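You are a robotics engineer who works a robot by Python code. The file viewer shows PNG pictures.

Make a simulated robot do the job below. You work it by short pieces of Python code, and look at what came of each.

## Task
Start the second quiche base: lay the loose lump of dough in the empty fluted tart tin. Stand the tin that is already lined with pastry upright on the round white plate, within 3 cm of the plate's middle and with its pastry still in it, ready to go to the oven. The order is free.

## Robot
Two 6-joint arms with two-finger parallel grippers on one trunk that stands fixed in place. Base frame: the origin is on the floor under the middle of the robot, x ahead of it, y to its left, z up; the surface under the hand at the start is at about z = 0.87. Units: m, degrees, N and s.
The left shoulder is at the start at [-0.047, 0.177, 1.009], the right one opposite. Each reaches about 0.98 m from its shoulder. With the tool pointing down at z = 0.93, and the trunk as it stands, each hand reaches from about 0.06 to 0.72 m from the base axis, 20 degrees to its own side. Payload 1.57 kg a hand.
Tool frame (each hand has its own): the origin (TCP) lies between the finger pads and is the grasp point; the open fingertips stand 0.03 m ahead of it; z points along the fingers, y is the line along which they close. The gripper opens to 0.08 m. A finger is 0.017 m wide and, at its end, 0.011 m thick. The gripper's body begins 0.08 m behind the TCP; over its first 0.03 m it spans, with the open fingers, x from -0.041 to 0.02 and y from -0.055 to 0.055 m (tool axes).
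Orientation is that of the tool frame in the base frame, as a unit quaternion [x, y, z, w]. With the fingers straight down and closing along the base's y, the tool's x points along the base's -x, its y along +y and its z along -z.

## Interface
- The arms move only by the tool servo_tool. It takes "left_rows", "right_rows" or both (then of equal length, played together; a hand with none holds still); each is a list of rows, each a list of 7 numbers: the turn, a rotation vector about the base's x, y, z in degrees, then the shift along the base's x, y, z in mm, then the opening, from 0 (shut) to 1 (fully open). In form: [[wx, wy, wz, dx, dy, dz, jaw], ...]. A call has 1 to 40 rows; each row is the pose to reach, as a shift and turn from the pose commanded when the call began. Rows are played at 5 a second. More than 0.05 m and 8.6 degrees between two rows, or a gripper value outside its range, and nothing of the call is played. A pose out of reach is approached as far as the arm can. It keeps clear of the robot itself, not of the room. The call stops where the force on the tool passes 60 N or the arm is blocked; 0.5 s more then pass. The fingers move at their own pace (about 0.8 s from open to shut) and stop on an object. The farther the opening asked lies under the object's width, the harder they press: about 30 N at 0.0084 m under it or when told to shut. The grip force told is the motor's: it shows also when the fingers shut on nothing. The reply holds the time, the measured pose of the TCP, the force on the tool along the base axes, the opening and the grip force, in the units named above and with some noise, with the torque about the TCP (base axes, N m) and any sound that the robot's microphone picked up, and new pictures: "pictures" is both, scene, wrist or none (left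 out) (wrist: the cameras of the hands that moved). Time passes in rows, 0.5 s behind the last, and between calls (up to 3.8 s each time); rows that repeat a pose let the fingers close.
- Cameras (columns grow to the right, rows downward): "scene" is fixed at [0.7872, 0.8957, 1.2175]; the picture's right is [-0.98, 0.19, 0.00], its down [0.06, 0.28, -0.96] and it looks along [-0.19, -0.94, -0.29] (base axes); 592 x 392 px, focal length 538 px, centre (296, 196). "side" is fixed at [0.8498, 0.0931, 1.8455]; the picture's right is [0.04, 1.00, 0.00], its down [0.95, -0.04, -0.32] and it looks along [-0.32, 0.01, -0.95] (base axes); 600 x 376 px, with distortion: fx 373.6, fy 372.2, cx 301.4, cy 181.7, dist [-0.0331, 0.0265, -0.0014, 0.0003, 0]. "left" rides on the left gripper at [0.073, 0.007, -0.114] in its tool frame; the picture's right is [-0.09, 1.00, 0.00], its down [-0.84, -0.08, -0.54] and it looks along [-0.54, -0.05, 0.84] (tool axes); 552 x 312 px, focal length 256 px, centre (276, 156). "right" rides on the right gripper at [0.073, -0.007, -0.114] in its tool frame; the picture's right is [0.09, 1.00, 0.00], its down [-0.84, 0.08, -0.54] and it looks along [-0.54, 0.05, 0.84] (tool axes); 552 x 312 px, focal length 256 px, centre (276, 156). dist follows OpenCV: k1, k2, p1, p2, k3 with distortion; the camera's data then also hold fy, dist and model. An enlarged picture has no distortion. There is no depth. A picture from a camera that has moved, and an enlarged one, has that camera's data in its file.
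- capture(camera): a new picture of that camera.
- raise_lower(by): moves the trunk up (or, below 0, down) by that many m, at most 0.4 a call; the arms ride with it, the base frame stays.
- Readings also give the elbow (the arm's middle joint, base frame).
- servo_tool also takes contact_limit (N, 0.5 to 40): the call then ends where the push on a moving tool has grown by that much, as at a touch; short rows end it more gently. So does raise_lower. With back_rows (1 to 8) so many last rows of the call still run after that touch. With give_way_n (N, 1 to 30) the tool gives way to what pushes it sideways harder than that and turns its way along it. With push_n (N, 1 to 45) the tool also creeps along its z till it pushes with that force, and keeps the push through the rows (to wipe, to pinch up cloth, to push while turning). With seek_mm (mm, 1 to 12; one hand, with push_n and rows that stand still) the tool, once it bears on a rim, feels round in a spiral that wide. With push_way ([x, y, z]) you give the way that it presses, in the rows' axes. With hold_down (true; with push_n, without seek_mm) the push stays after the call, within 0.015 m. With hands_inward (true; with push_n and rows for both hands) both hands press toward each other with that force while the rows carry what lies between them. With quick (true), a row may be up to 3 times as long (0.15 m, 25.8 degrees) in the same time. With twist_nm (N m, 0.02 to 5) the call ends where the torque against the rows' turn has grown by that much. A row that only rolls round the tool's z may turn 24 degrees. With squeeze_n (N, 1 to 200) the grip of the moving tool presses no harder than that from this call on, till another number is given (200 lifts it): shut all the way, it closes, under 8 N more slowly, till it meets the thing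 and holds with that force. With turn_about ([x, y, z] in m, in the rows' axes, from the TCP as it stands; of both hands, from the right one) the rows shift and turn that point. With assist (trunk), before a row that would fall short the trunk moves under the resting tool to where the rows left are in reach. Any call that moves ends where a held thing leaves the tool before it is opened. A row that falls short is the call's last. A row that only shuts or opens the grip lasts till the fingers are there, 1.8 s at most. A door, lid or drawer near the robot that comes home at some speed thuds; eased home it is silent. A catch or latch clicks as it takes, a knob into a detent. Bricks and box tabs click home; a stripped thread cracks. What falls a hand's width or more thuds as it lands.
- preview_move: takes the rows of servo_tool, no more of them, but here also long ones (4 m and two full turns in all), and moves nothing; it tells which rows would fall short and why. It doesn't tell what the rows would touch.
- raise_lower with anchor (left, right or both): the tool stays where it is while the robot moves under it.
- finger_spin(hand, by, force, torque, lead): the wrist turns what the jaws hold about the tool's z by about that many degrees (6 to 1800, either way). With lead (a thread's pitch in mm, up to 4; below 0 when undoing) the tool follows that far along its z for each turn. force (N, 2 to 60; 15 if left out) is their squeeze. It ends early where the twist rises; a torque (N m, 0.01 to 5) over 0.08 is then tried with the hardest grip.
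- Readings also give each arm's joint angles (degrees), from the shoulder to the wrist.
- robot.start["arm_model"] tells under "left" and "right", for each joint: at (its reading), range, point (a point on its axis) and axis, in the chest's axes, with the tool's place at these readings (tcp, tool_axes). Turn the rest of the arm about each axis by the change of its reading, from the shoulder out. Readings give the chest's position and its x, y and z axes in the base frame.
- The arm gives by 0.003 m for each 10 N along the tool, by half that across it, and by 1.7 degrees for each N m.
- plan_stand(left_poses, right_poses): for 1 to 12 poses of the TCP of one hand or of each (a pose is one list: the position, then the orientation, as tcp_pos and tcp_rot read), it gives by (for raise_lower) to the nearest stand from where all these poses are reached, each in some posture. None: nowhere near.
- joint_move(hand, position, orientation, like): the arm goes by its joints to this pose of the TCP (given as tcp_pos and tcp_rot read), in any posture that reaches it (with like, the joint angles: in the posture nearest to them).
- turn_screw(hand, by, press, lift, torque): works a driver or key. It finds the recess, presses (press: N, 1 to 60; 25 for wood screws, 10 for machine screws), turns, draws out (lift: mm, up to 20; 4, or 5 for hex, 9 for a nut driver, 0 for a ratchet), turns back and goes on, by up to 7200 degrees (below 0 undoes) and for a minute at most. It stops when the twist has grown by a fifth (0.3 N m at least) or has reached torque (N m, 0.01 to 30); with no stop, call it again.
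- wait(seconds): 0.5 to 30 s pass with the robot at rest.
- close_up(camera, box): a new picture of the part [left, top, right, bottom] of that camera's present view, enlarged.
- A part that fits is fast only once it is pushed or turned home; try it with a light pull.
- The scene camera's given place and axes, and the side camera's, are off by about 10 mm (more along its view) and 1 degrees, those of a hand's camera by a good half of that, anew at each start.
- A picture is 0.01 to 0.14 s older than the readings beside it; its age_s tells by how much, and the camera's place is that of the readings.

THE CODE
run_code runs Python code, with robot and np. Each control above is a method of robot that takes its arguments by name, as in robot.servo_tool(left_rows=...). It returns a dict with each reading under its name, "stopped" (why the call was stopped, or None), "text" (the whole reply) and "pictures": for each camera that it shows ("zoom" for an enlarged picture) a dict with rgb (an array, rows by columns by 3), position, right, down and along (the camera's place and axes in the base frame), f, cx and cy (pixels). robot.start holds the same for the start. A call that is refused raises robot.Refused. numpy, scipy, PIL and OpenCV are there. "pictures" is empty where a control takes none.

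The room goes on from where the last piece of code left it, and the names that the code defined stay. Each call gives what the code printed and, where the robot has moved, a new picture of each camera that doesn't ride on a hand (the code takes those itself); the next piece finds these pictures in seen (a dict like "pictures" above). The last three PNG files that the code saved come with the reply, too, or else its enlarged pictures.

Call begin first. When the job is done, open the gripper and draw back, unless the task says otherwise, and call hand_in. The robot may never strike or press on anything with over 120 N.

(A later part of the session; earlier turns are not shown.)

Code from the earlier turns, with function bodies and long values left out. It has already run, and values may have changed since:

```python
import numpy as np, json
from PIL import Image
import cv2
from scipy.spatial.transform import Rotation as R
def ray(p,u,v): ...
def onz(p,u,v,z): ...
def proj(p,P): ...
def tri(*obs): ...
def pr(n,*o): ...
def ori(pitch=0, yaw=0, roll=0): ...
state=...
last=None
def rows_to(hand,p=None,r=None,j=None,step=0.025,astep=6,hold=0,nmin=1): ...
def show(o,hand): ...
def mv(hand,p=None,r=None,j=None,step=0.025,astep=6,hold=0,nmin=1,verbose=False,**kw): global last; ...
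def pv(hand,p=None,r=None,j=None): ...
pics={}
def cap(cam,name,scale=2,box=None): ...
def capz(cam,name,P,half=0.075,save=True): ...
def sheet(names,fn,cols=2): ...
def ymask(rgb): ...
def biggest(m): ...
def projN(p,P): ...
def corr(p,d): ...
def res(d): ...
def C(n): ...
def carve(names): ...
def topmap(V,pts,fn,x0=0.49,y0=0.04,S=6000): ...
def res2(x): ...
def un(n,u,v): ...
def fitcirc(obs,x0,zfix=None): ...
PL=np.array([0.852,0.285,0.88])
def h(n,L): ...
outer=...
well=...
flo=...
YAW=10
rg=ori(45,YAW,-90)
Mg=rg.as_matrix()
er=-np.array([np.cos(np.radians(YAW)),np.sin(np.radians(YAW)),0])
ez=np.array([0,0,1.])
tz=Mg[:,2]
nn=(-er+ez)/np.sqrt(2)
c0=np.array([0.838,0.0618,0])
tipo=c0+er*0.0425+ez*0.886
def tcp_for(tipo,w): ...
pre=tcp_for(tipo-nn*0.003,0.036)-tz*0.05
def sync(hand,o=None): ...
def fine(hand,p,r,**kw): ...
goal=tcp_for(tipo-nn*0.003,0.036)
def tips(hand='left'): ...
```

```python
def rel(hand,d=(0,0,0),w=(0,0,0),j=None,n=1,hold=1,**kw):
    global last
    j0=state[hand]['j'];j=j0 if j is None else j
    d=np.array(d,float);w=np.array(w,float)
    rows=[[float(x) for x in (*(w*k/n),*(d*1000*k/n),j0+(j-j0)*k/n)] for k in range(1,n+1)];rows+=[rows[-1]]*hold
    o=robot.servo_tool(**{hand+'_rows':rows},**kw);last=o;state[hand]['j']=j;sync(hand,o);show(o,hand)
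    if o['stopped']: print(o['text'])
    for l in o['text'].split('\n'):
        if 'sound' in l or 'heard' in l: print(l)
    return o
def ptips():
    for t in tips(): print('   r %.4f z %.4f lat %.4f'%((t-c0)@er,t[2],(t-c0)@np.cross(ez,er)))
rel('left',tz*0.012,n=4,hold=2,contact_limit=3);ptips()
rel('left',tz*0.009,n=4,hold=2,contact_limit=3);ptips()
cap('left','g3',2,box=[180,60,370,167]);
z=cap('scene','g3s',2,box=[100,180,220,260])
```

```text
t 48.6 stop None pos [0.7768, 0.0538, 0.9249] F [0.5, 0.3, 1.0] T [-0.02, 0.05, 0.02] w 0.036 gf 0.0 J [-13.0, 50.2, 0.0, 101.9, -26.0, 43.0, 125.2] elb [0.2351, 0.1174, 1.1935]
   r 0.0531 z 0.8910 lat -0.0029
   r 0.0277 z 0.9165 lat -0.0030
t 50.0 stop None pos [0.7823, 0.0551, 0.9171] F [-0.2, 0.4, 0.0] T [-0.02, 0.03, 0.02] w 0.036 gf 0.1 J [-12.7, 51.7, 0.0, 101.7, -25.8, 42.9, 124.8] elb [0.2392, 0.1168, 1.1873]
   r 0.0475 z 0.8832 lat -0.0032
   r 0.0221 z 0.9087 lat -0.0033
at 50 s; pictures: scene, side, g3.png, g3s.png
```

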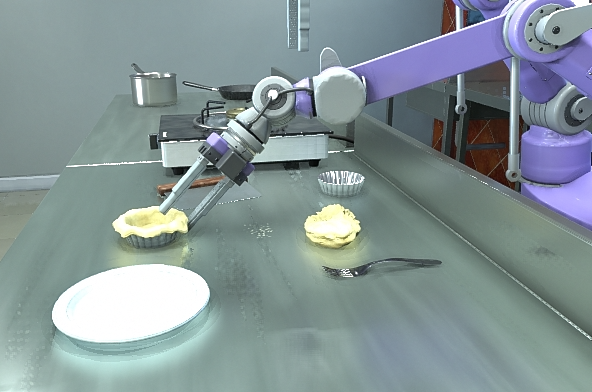

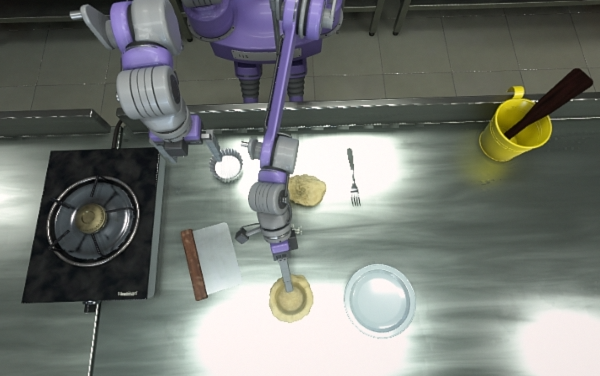

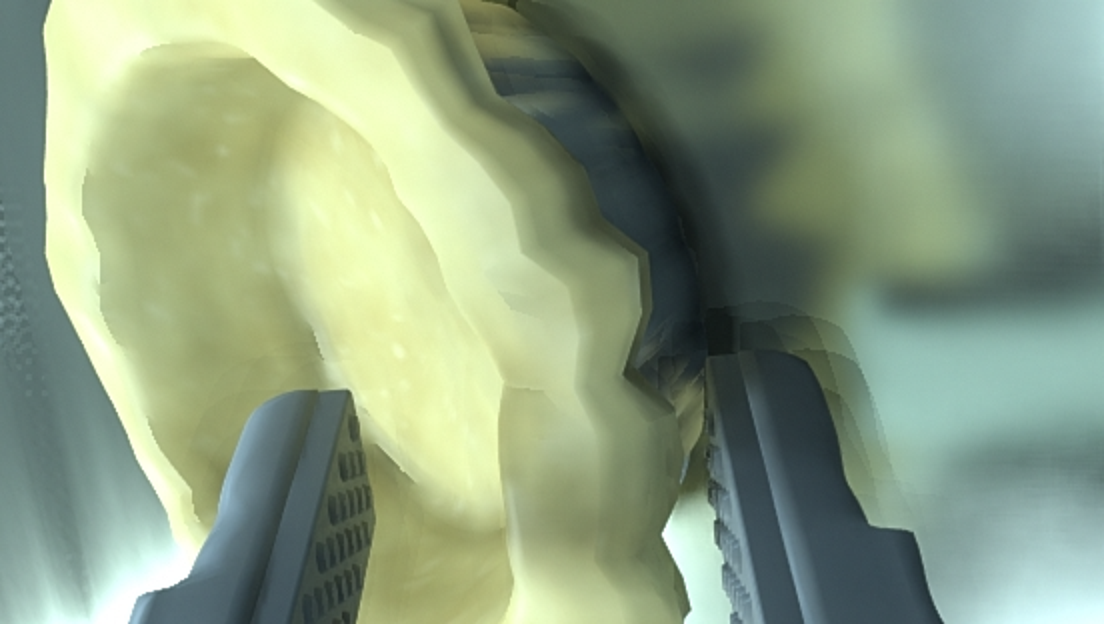

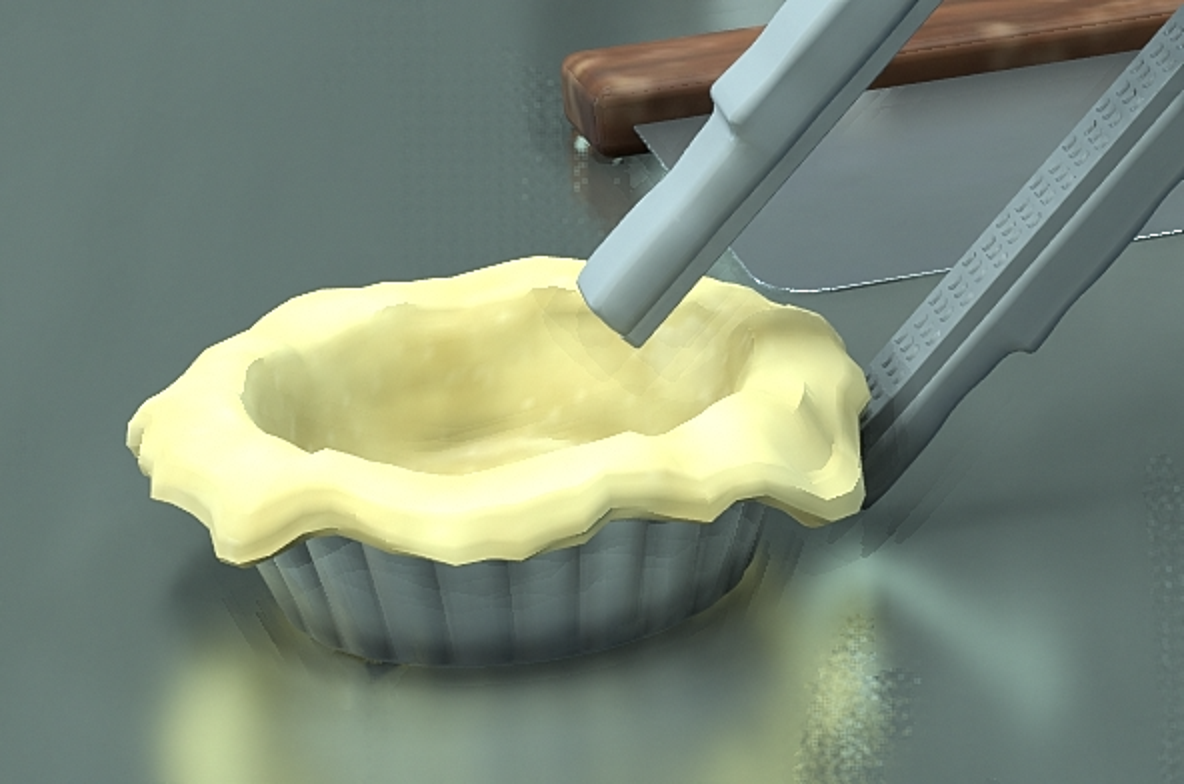

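```python
rel('left',-nn*0.003,j=0.026/0.08,n=4,hold=2);ptips()
rel('left',tz*0.0035,n=3,hold=2,contact_limit=3);ptips()
cap('left','g4',1,box=[180,60,370,167]);
rel('left',-nn*0.002,j=0.020/0.08,n=4,hold=2);ptips()
cap('left','g5',1,box=[180,60,370,167]);
cap('scene','g5s',1,box=[100,180,220,260])
rel('left',j=0,n=3,hold=4,squeeze_n=15);ptips()
cap('left','g6',1,box=[180,60,370,167]);
cap('scene','g6s',1,box=[100,180,220,260])
sheet(['g4','g5','g6'],'s.png');sheet(['g5s','g6s'],'s2.png')
import os
for n in ('g4','g5','g6','g5s','g6s'): os.remove(n+'.png')
```

```text
t 51.6 stop None pos [0.7822, 0.0551, 0.9161] F [-0.9, 0.3, -0.1] T [-0.05, 0.0, 0.01] w 0.026 gf 0.1 J [-12.7, 51.6, 0.0, 102.1, -25.8, 42.8, 124.9] elb [0.2387, 0.1162, 1.1881]
   r 0.0440 z 0.8857 lat -0.0032
   r 0.0257 z 0.9041 lat -0.0033
t 52.8 stop None pos [0.7811, 0.0543, 0.913] F [0.0, 1.1, 0.3] T [-0.01, 0.01, 0.0] w 0.026 gf 0.1 J [-12.7, 52.1, 0.0, 102.1, -25.7, 42.8, 124.8] elb [0.2427, 0.1147, 1.1881]
   r 0.0453 z 0.8826 lat -0.0026
   r 0.0269 z 0.9010 lat -0.0027
t 54.4 stop None pos [0.7822, 0.0549, 0.9112] F [-0.6, 0.6, -0.3] T [0.0, -0.03, -0.01] w 0.0198 gf 0.0 J [-12.7, 52.0, 0.0, 102.6, -25.7, 42.8, 124.8] elb [0.2427, 0.1147, 1.1881]
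   r 0.0419 z 0.8830 lat -0.0030
   r 0.0279 z 0.8970 lat -0.0031
t 56.6 stop None pos [0.7815, 0.056, 0.9109] F [-0.3, -0.3, -0.1] T [-0.01, 0.06, -0.03] w 0.004 gf 15.9 J [-12.7, 51.9, 0.0, 102.4, -25.4, 43.1, 124.5] elb [0.2419, 0.118, 1.1869]
   r 0.0370 z 0.8882 lat -0.0042
   r 0.0341 z 0.8910 lat -0.0042
at 57 s; pictures: scene, side, s.png, s2.png
```

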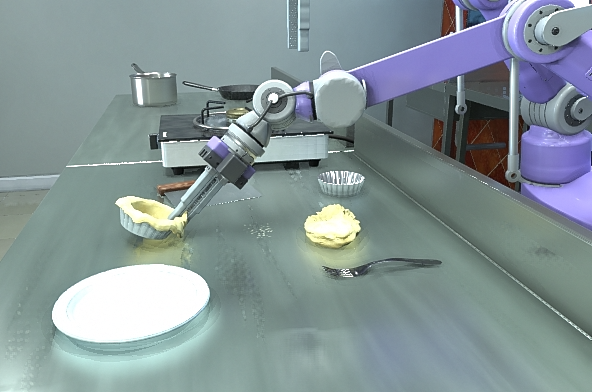

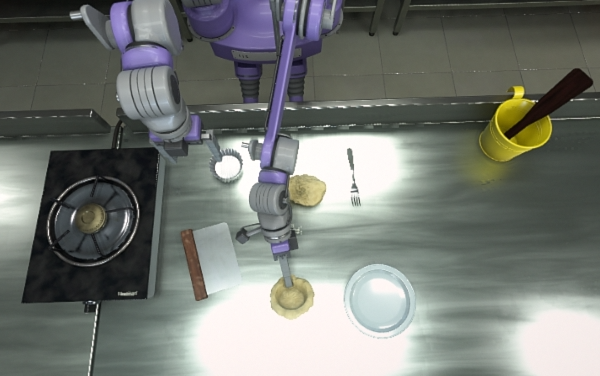

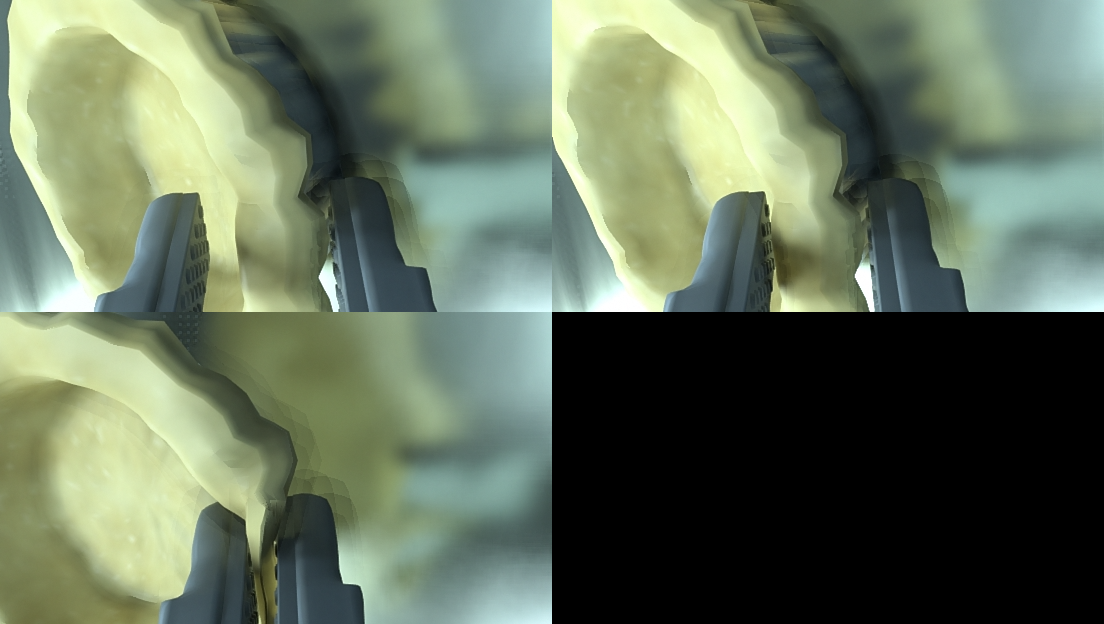

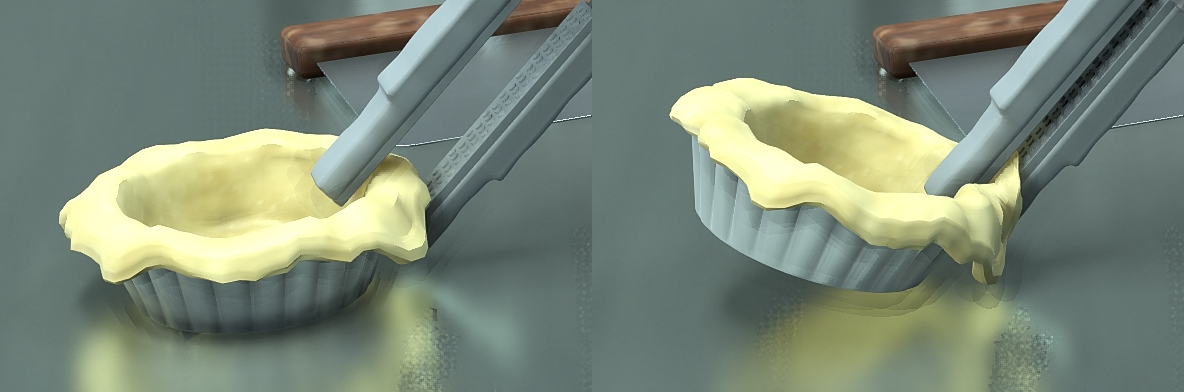

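```python
rel('left',[0,0,0.02],n=6,hold=2);ptips()
cap('left','g7',2,box=[140,40,380,176]);
cap('scene','g7s',2,box=[100,165,220,245])
cap('side','g7t',1,box=[240,250,340,330])
print(robot.wait(seconds=1)['left_contact_force'])
```

```text
t 63.3 stop None pos [0.7806, 0.0554, 0.9303] F [0.1, 0.6, -0.7] T [-0.02, 0.04, 0.03] w 0.0002 gf 16.0 J [-12.7, 50.5, 0.0, 100.2, -25.5, 42.9, 124.7] elb [0.2389, 0.1173, 1.1931]
   r 0.0365 z 0.9090 lat -0.0037
   r 0.0363 z 0.9092 lat -0.0037
[-0.7, 0.6, 0.1]
at 66 s; pictures: scene, side, g7.png, g7s.png, g7t.png
```

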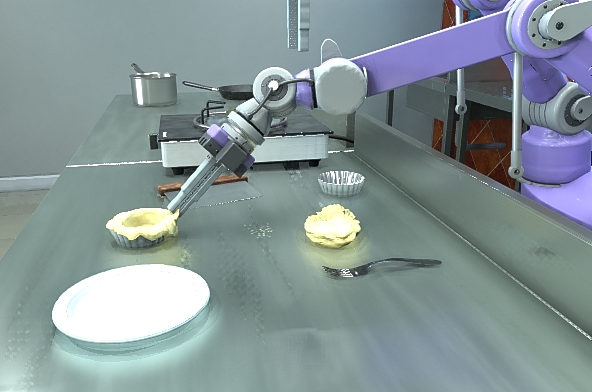

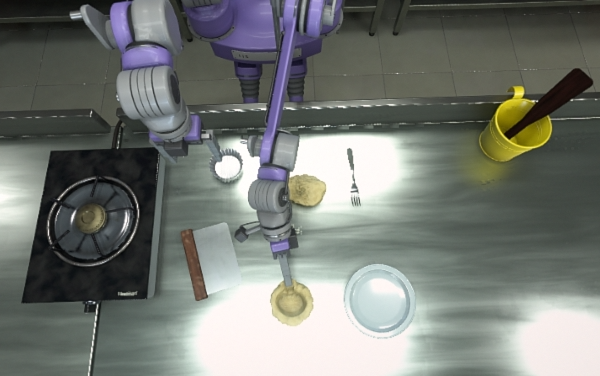

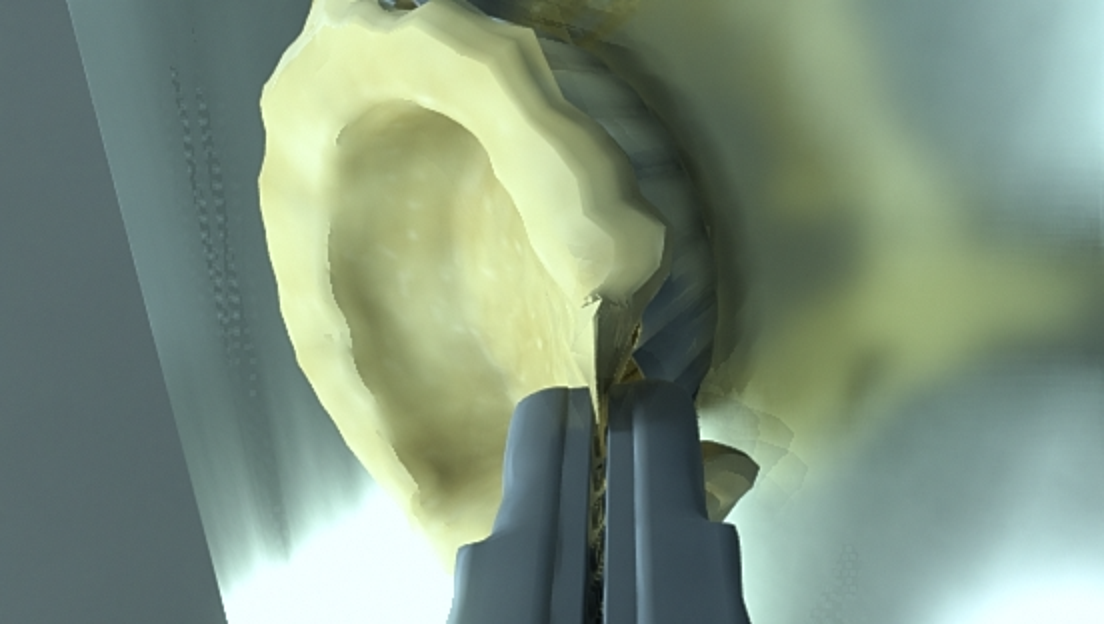

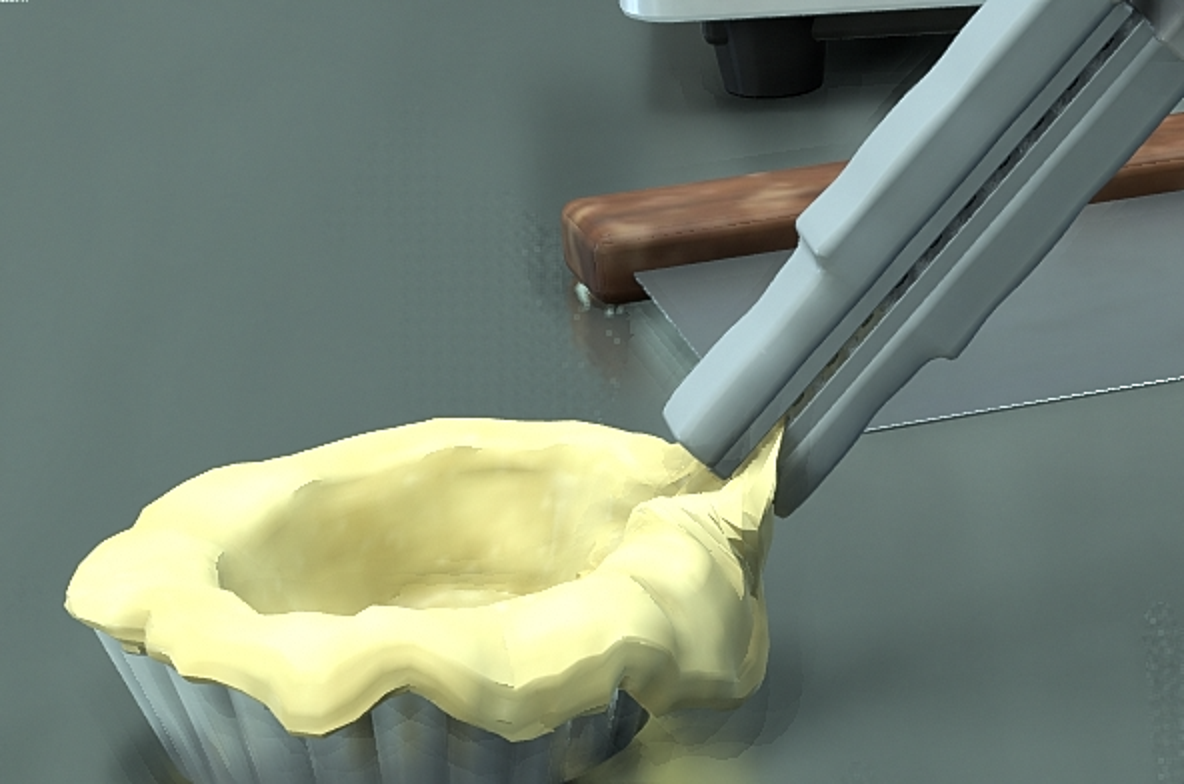

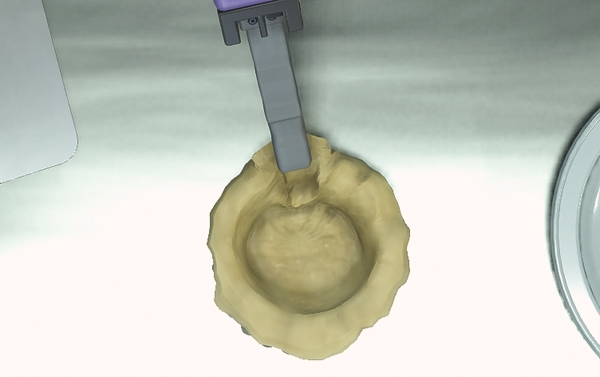

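```python
rel('left',j=0.018/0.08,n=4,hold=3)
cap('left','g8',1,box=[140,40,380,176]);
rel('left',-tz*0.045,n=8,hold=2)
cap('left','g9',1,box=[160,10,360,123]);
cap('scene','g9s',1,box=[85,185,205,265])
cap('side','g9t',1,box=[240,265,340,335])
sheet(['g8','g9','g9s','g9t'],'s.png')
for n in ('g8','g9','g9s','g9t'): os.remove(n+'.png')
```

```text
t 70.2 stop None pos [0.7806, 0.0554, 0.9304] F [-0.1, 0.2, 0.4] T [-0.02, 0.0, -0.03] w 0.0182 gf 0.0 J [-12.7, 50.5, 0.0, 100.2, -25.5, 42.8, 124.7] elb [0.2389, 0.1173, 1.1931]
t 72.5 stop None pos [0.7507, 0.0508, 0.9621] F [1.0, 0.3, -0.7] T [0.02, -0.01, -0.01] w 0.0182 gf 0.0 J [-13.8, 43.0, 0.0, 101.1, -26.6, 43.3, 126.2] elb [0.2119, 0.1233, 1.2308]
at 74 s; pictures: scene, side, s.png
```

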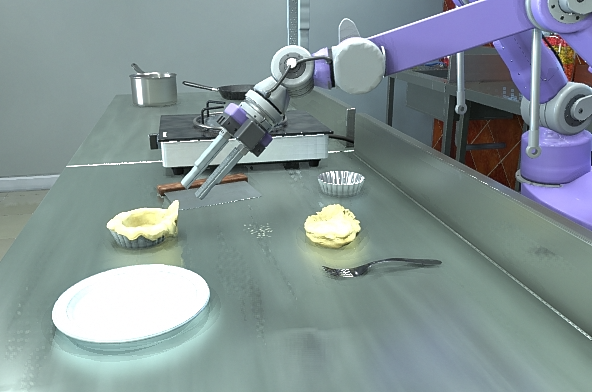

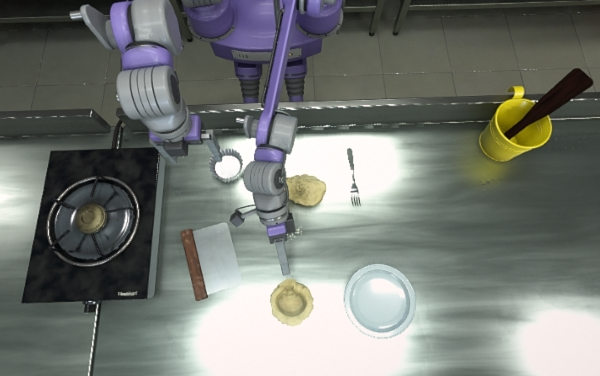

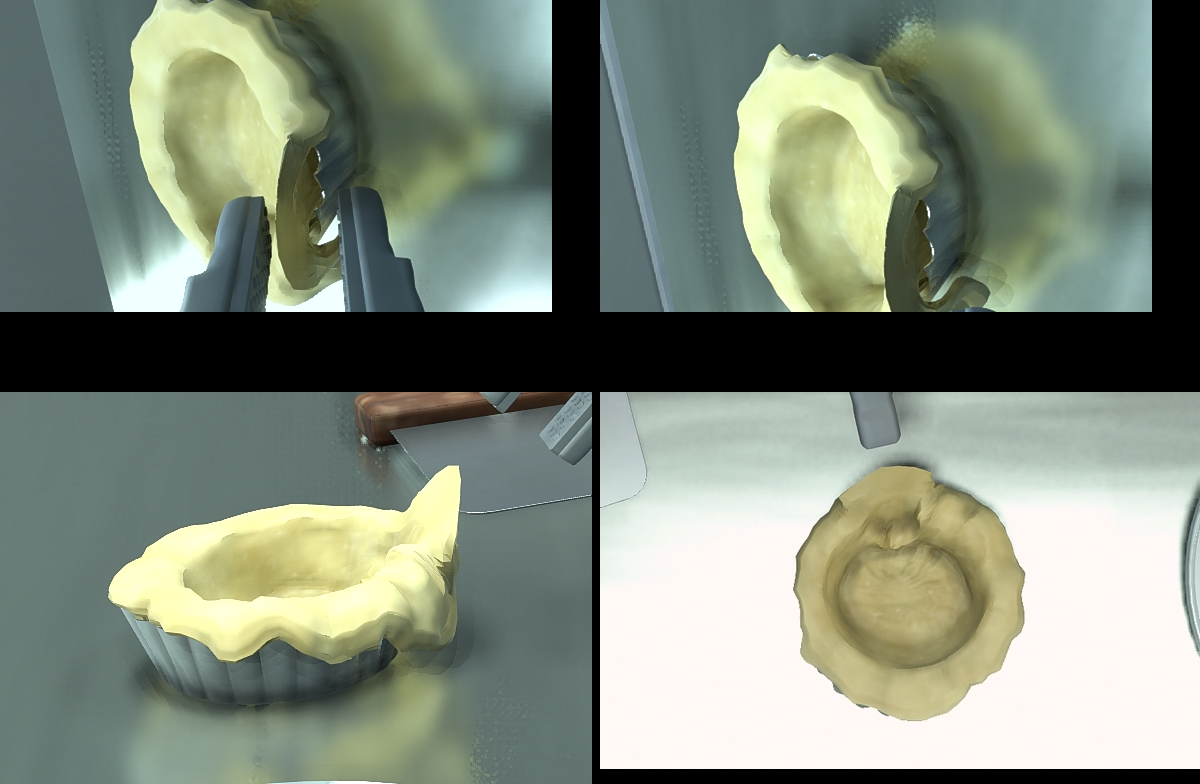

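```python
T=np.array([0.848,0.066,0.893])
mv('left',[0.735,0.055,0.99],ori(45,5,-45),j=1)
mv('left',[0.745,0.06,0.975],ori(52,0));capz('left','ua',T,0.055)
mv('left',[0.765,0.02,0.975],ori(52,28));capz('left','ub',T,0.055)
mv('left',[0.76,0.07,1.03],ori(32,-5));capz('left','uc',T,0.06)
mv('left',[0.78,0.125,0.975],ori(52,-40));capz('left','ud',T,0.055)
for n in ('ua','ub','uc','ud'): pics[n+'_r']={'rgb':pics[n]['rgb'][::-1,::-1]}
sheet(['ua_r','ub_r','uc_r','ud_r'],'s.png')
```

```text
t 75.9 stop None pos [0.7342, 0.0532, 0.9897] F [0.1, -0.1, 0.8] T [-0.02, 0.0, 0.0] w 0.0801 gf 0.1 J [-12.8, 37.2, 0.0, 100.7, -21.2, 40.9, 73.0] elb [0.1906, 0.1304, 1.256]
   err mm 2.0 deg 0.2
t 78.1 stop None pos [0.7445, 0.0578, 0.9761] F [-0.5, -0.4, 0.5] T [0.05, -0.02, -0.01] w 0.0801 gf 0.0 J [-11.2, 37.5, 0.0, 107.0, -18.3, 32.5, 21.5] elb [0.1914, 0.1353, 1.2541]
   err mm 2.5 deg 0.3
t 79.4 stop None pos [0.7621, 0.0242, 0.977] F [0.2, -0.6, -0.5] T [-0.02, 0.01, 0.02] w 0.0801 gf 0.1 J [-19.4, 48.3, 0.0, 97.8, -47.3, 50.2, 62.8] elb [0.2215, 0.0911, 1.2034]
   err mm 5.5 deg 4.2
clock: 79.4
left_tcp_pos: [0.7621, 0.0242, 0.977]
left_tcp_rot: [-0.186, 0.88, 0.09, 0.428]
left_contact_force: [0.2, -0.6, -0.5]
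left_wrist_torque: [-0.02, 0.01, 0.02]
left_grip_width: 0.0801
left_grasp_force: 0.1
left_joint angles: [-19.4, 48.3, 0.0, 97.8, -47.3, 50.2, 62.8]
left_elbow: [0.2215, 0.0911, 1.2034]
left hand out of reach, approached as far as the arm can: row 5 (row 5: the arm would meet the other arm; short by 0.007 m and 4.0 degrees)
right_tcp_pos: [0.563, -0.1129, 1.1754]
right_tcp_rot: [0.0, 1.0, 0.0, 0.001]
right_contact_force: [-0.2, -0.4, 0.9]
right_wrist_torque: [0.02, 0.02, 0.01]
right_grip_width: 0.0802
right_grasp_force: 0.0
right_joint angles: [-6.5, 35.2, 0.0, 55.6, -0.8, 82.7, 6.5]
right_elbow: [0.1842, -0.154, 1.2639]
left joints allow a turn about the tool's z of: [230.0, -110.0]
trunk travel left (down, up): [-0.29, 0.038]
chest position: [-0.0756, -0.0003, 1.0126]
chest axes: [[0.9919, 0.0, -0.1267], [0.0, 1.0, -0.0001], [0.1267, 0.0001, 0.9919]]
t 81.2 stop None pos [0.7575, 0.0757, 1.0311] F [-0.2, 0.8, 0.1] T [-0.01, 0.01, 0.0] w 0.0801 gf 0.0 J [-6.8, 46.6, 0.0, 79.7, 2.0, 50.4, -3.0] elb [0.2296, 0.143, 1.2144]
   err mm 6.3 deg 4.1
clock: 81.2
left_tcp_pos: [0.7575, 0.0757, 1.0311]
left_tcp_rot: [0.072, 0.958, -0.032, 0.277]
left_contact_force: [-0.2, 0.8, 0.1]
left_wrist_torque: [-0.01, 0.01, 0.0]
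left_grip_width: 0.0801
left_grasp_force: 0.0
left_joint angles: [-6.8, 46.6, 0.0, 79.7, 2.0, 50.4, -3.0]
left_elbow: [0.2296, 0.143, 1.2144]
right_tcp_pos: [0.5631, -0.1129, 1.1753]
right_tcp_rot: [0.0, 1.0, 0.0, 0.001]
right_contact_force: [-1.0, 0.6, 0.5]
right_wrist_torque: [0.0, -0.03, 0.01]
right_grip_width: 0.0802
right_grasp_force: 0.0
right_joint angles: [-6.5, 35.1, 0.0, 55.6, -0.8, 82.7, 6.5]
right_elbow: [0.1851, -0.1538, 1.2665]
left joints allow a turn about the tool's z of: [170.0, -170.0]
trunk travel left (down, up): [-0.29, 0.038]
chest position: [-0.0755, -0.0003, 1.0126]
chest axes: [[0.9919, 0.0, -0.1268], [0.0, 1.0, -0.0001], [0.1268, 0.0001, 0.9919]]
t 83.1 stop None pos [0.7802, 0.1246, 0.9755] F [-0.1, 0.0, 0.2] T [-0.04, 0.01, 0.01] w 0.0801 gf 0.1 J [5.0, 50.1, 0.0, 95.6, 46.5, 50.9, -64.5] elb [0.2407, 0.1989, 1.1959]
   err mm 0.7 deg 0.2
at 83 s; pictures: scene, side, s.png
```

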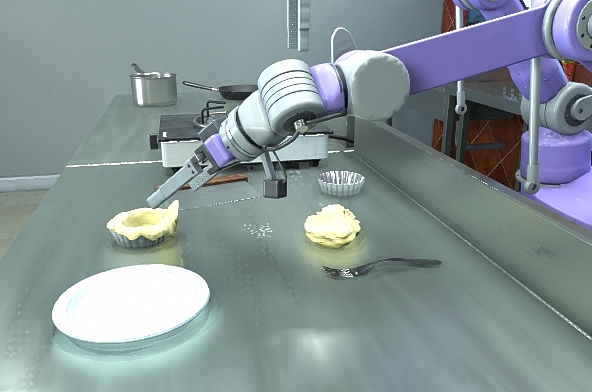

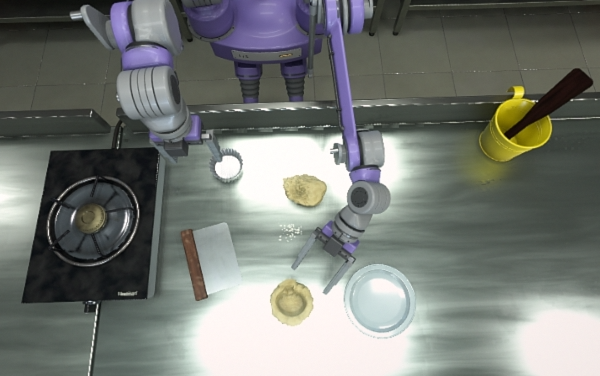

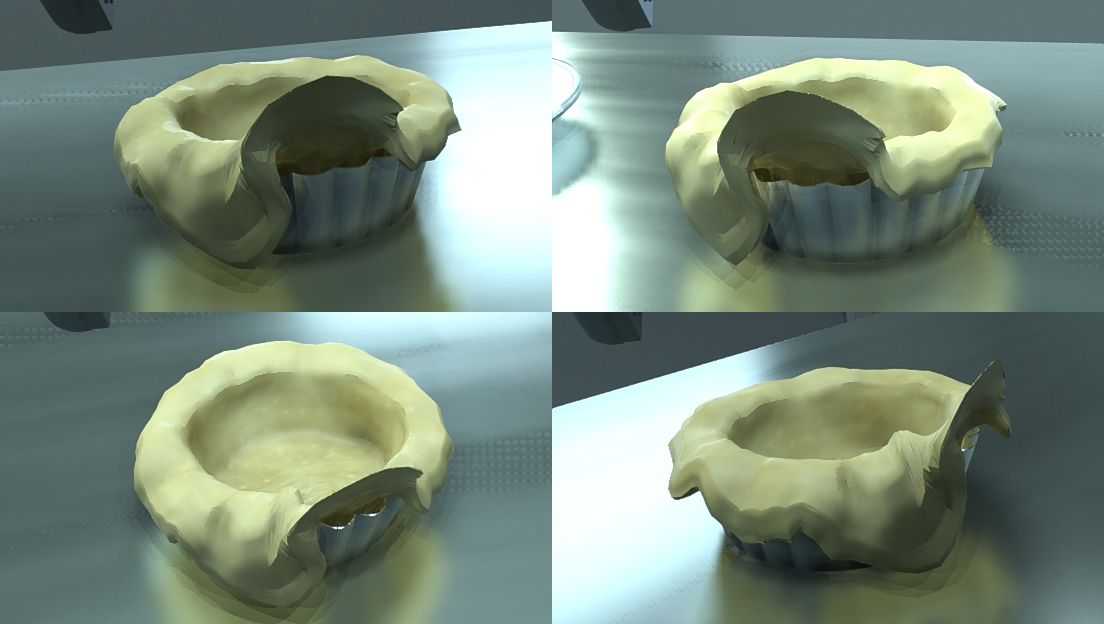

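```python
bot=[un('ua',*q) for q in [(280,253),(320,250),(360,241),(395,225),(413,205)]]+[un('ub',*q) for q in [(225,255),(260,262),(300,263),(350,254),(395,232),(418,210)]]+[un('ud',*q) for q in [(172,228),(200,247),(250,258),(310,257)]]
cb2=fitcirc(bot,[0.848,0.066,0.037,0.871],zfix=0.871)
for nm,ob in {'A':[un('ua',312,175),un('ub',256,185),un('uc',338,214)],'B':[un('ua',352,168),un('ub',296,185),un('uc',372,202)],'A2':[un('ua',312,175),un('ub',218,181),un('uc',338,214)],'B2':[un('ua',352,168),un('ub',256,185),un('uc',372,202)],'flaptop':[un('ua',330,76),un('ub',232,91),un('ud',446,47)]}.items():
    X,e=tri(*[(C(n),u,v) for n,u,v in ob]);print(nm,X,'r %.4f ang %.0f'%(np.hypot(*(X[:2]-cb2[:2])),np.degrees(np.arctan2(X[1]-cb2[1],X[0]-cb2[0]))%360),np.round(e,4))
for n,u,v in [un('ua',425,163),un('ua',414,203),un('ub',432,168),un('ub',419,210),un('ud',150,180),un('ud',172,226)]:
    o,d=ray(C(n),u,v);t=((cb2[:2]-o[:2])@d[:2])/(d[:2]@d[:2]);X=o+t*d;print(n,'r %.4f z %.4f'%(np.hypot(*(X[:2]-cb2[:2])),X[2]))
pv('right',[0.45,-0.28,1.18],ori(0))
mv('right',[0.45,-0.28,1.18],ori(0))
sync('left')
mv('left',[0.77,0.06,1.02],ori(30,5))
z=cap('scene','v1',2,box=[95,190,195,256])
capz('left','ue',[0.81,0.06,0.895],0.035);pics['ue_r']={'rgb':cv2.resize(pics['ue']['rgb'][::-1,::-1],None,fx=2,fy=2,interpolation=cv2.INTER_CUBIC)};sheet(['ue_r'],'s.png',1)
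```

```text
[0.8556 0.0618 0.0364 0.871 ] rms mm 0.77
A [0.8079 0.0576 0.8987] r 0.0478 ang 185 [0.0011 0.0006 0.001 ]
B [0.8091 0.0467 0.8993] r 0.0488 ang 198 [0.0011 0.0006 0.0012]
A2 [0.7975 0.0602 0.9051] r 0.0581 ang 182 [0.0019 0.003  0.0036]
B2 [0.7984 0.0499 0.9054] r 0.0584 ang 192 [0.0017 0.0036 0.0042]
flaptop [0.793  0.0544 0.929 ] r 0.0630 ang 187 [0.0012 0.0011 0.0006]
ua r 0.0421 z 0.8829
ua r 0.0378 z 0.8694
ub r 0.0409 z 0.8826
ub r 0.0362 z 0.8685
ud r 0.0411 z 0.8837
ud r 0.0353 z 0.8672
every row is in reach
t 85.4 stop None pos [0.4514, -0.2797, 1.1786] F [-0.4, -0.7, 0.0] T [-0.03, -0.02, -0.01] w 0.0802 gf 0.0 J [13.1, 10.0, 0.0, 69.4, 1.7, 82.8, -13.2] elb [0.0517, -0.1867, 1.3383]
   err mm 2.0 deg 0.1
t 87.6 stop None pos [0.7697, 0.0588, 1.0184] F [0.5, -0.1, 0.3] T [-0.04, 0.03, -0.01] w 0.0801 gf 0.0 J [-10.6, 56.6, 0.0, 71.8, -11.0, 54.1, 19.5] elb [0.2562, 0.1241, 1.1601]
   err mm 2.0 deg 0.2
at 88 s; pictures: scene, side, v1.png, s.png
```

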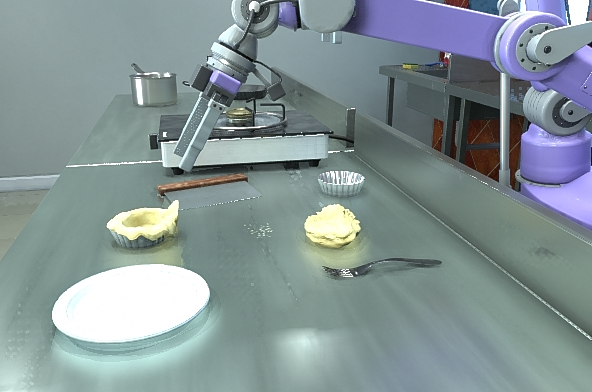

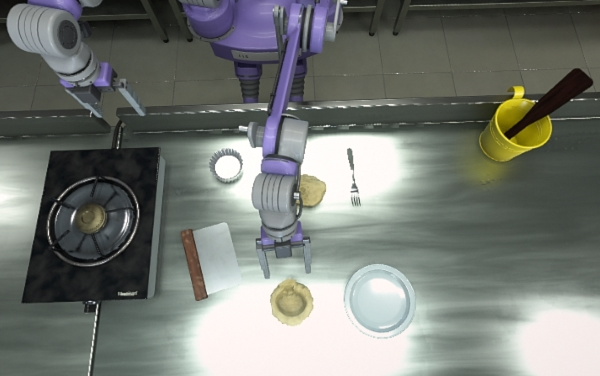

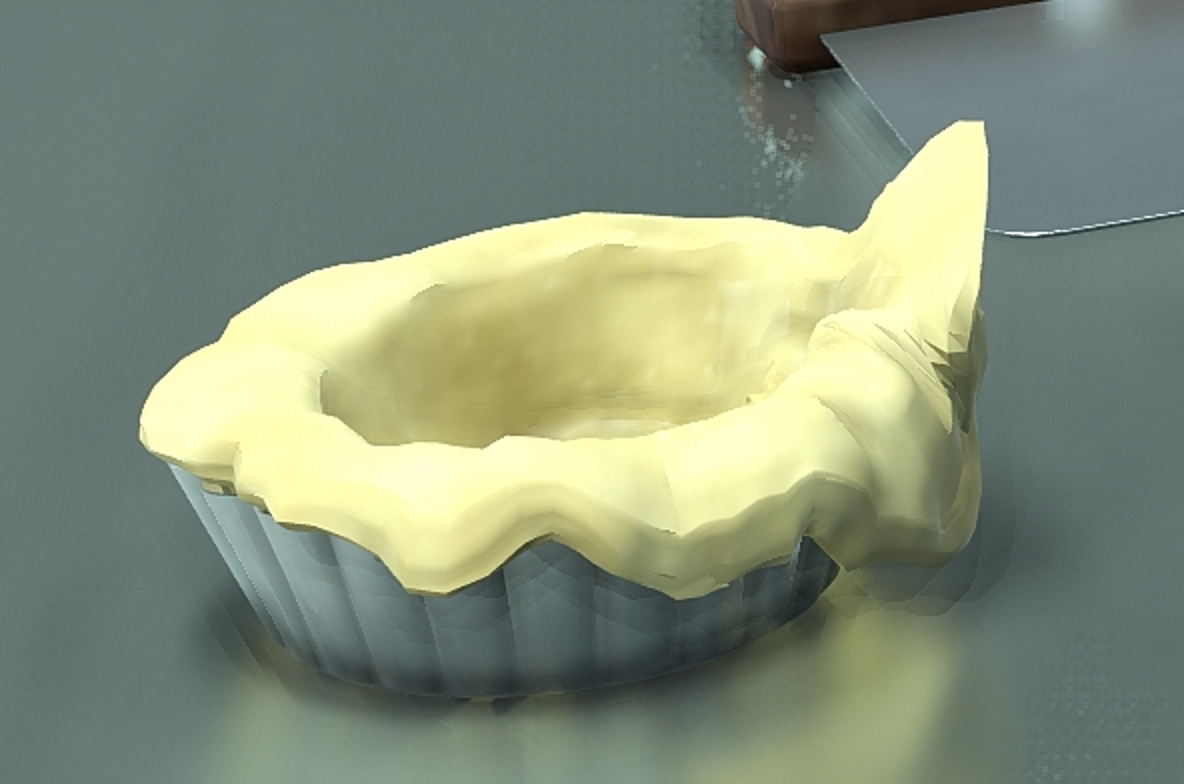

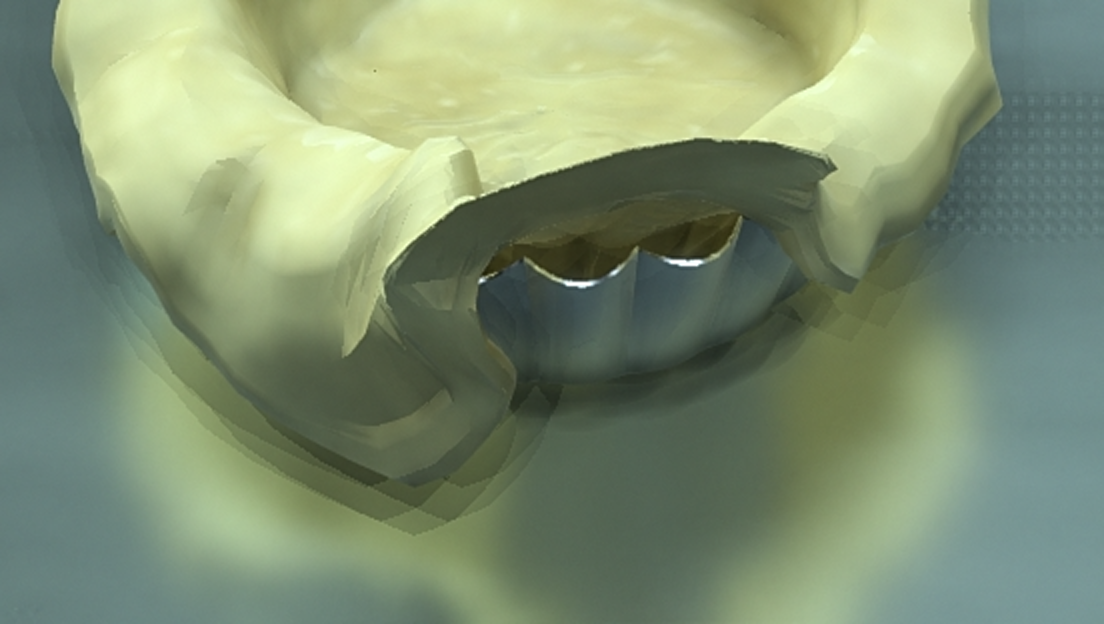

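```python
c0=np.array([0.8556,0.0618,0])
def frame(th,yaw,ang):
    global rg,er,tz,nn
    rg=ori(th,yaw,-90);Mg=rg.as_matrix();tz=Mg[:,2];nn=-Mg[:,1]
    er=np.array([np.cos(np.radians(ang)),np.sin(np.radians(ang)),0])
for yaw in (5,10):
  for th in (30,32,34,36,38):
    frame(th,yaw,191)
    tipo=c0+er*0.041+ez*0.8805
    g=tcp_for(tipo,0.026); 
    gp=tcp_for(np.array([0.852,0.282,0])+er*0.044+ez*0.892,0.026)
    print(yaw,th,g,robot.plan_stand(left_poses=[[*g,*rg.as_quat()]])['text'][:40],'| plate',robot.plan_stand(left_poses=[[*gp,*rg.as_quat()]])['text'][:40])
print(nn,tz)
```

```text
5 30 [0.8116 0.0537 0.913 ] by: None | plate by: None
5 32 [0.8105 0.0536 0.9128] by: None | plate by: None
5 34 [0.8094 0.0535 0.9126] by: None | plate by: None
5 36 [0.8083 0.0534 0.9124] by: None | plate by: None
5 38 [0.8072 0.0533 0.9121] by: None | plate by: None
10 30 [0.8117 0.0533 0.913 ] by: None | plate by: None
10 32 [0.8106 0.0531 0.9128] by: None | plate by: None
10 34 [0.8094 0.0529 0.9126] by: None | plate by: None
10 36 [0.8083 0.0527 0.9124] by: None | plate by: None
10 38 [0.8073 0.0525 0.9121] by: None | plate by: None
[0.776  0.1368 0.6157] [ 0.6063  0.1069 -0.788 ]
at 88 s; pictures: scene, side
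```

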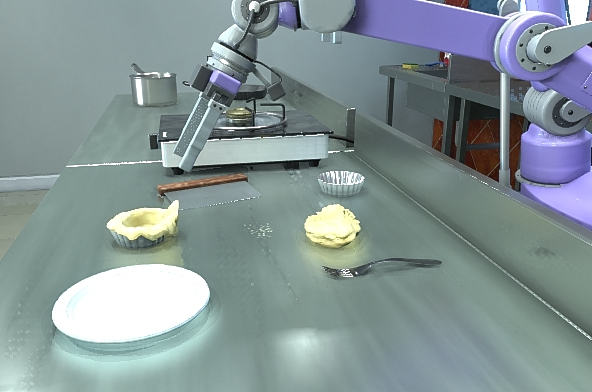

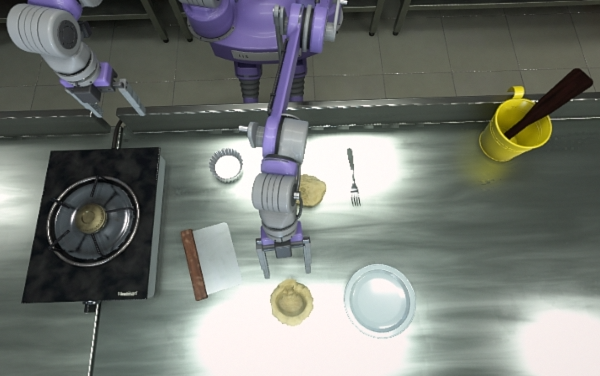

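```python
sync('left')
def pvq(p,r):
    rows,_,_,_=rows_to('left',p,r,None,0.04,8)
    t=robot.preview_move(left_rows=rows)['text'];return t[:330].replace('\n',' | ')
for th in (28,32,35,38,41,44):
    frame(th,8,191)
    g=tcp_for(c0+er*0.041+ez*0.8805,0.026)
    print(th,'tin',pvq(g,rg))
    gp=tcp_for(np.array([0.847,0.282,0])+er*0.041+ez*0.892,0.003)
    print(th,'plate',pvq(gp,rg))
```

```text
28 tin left hand would fall short: row 6, 7, 8, 9, 10, 11, 12 (row 6: the arm is stretched; short by 0.01 m and 8.0 degrees; no clear posture reaches the last pose from here; it does with the tool turned by [4.0, -30.0, 0.0] degrees about the base axes; with assist the robot looks for a place from which the rows are in reach)
28 plate every row is in reach
32 tin left hand would fall short: row 12 (row 12: the arm is stretched; short by 0.007 m and 5.0 degrees; no clear posture reaches the last pose from here; it does with the tool turned by [4.0, -30.0, 0.0] degrees about the base axes; with assist the robot looks for a place from which the rows are in reach)
32 plate every row is in reach
35 tin every row is in reach
35 plate every row is in reach
38 tin every row is in reach
38 plate every row is in reach
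41 tin every row is in reach
41 plate every row is in reach
44 tin every row is in reach
44 plate every row is in reach
at 88 s; pictures: scene, side
```

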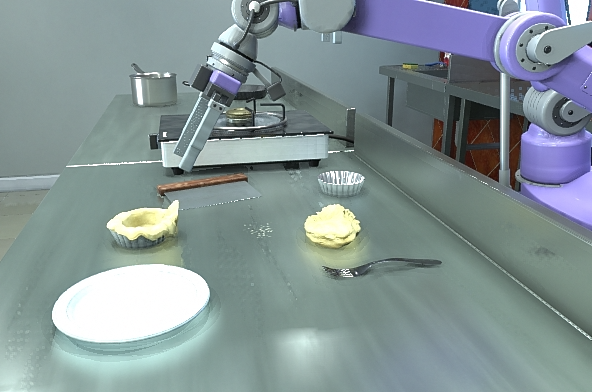

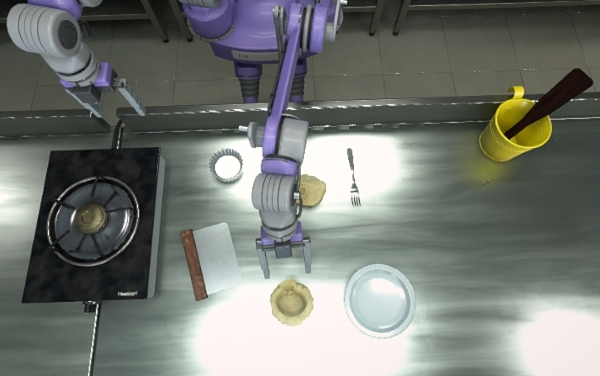

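```python
frame(35,9,191)
tipo=c0+er*0.0405+ez*0.8805
W=0.030
goal=tcp_for(tipo-nn*0.002,W)
print(goal)
pv('left',goal-tz*0.09,rg)
mv('left',goal-tz*0.09,rg,j=W/0.08,hold=1)
fine('left',goal-tz*0.06,rg,step=0.01,hold=2);ptips()
def off(goal):
    d=np.array(last['left_tcp_pos'])-goal;print('   off along %.4f n %.4f lat %.4f'%(d@tz,d@nn,d@np.cross(tz,nn)));return d
off(goal)
cap('left','g1',2,box=[170,30,380,149]);
z=cap('scene','g1s',2,box=[95,175,215,255])
```

```text
[0.8094 0.053  0.9125]
every row is in reach
t 91.2 stop None pos [0.7581, 0.0458, 0.9879] F [0.3, 0.7, 0.3] T [0.01, 0.01, 0.01] w 0.0299 gf 0.2 J [-12.9, 47.8, 0.0, 87.9, -17.8, 50.7, 118.6] elb [0.2302, 0.1205, 1.2064]
   err mm 1.9 deg 0.5
t 92.6 stop None pos [0.7754, 0.048, 0.9612] F [0.0, -0.4, 0.2] T [-0.02, -0.02, 0.01] w 0.0299 gf 0.1 J [-12.4, 53.2, 0.0, 87.5, -17.3, 51.0, 117.8] elb [0.247, 0.117, 1.177]
   err mm 0.6 deg 0.2
   r 0.0764 z 0.9280 lat -0.0017
   r 0.0519 z 0.9452 lat -0.0008
   off along -0.0596 n -0.0002 lat -0.0003
at 93 s; pictures: scene, side, g1.png, g1s.png
```

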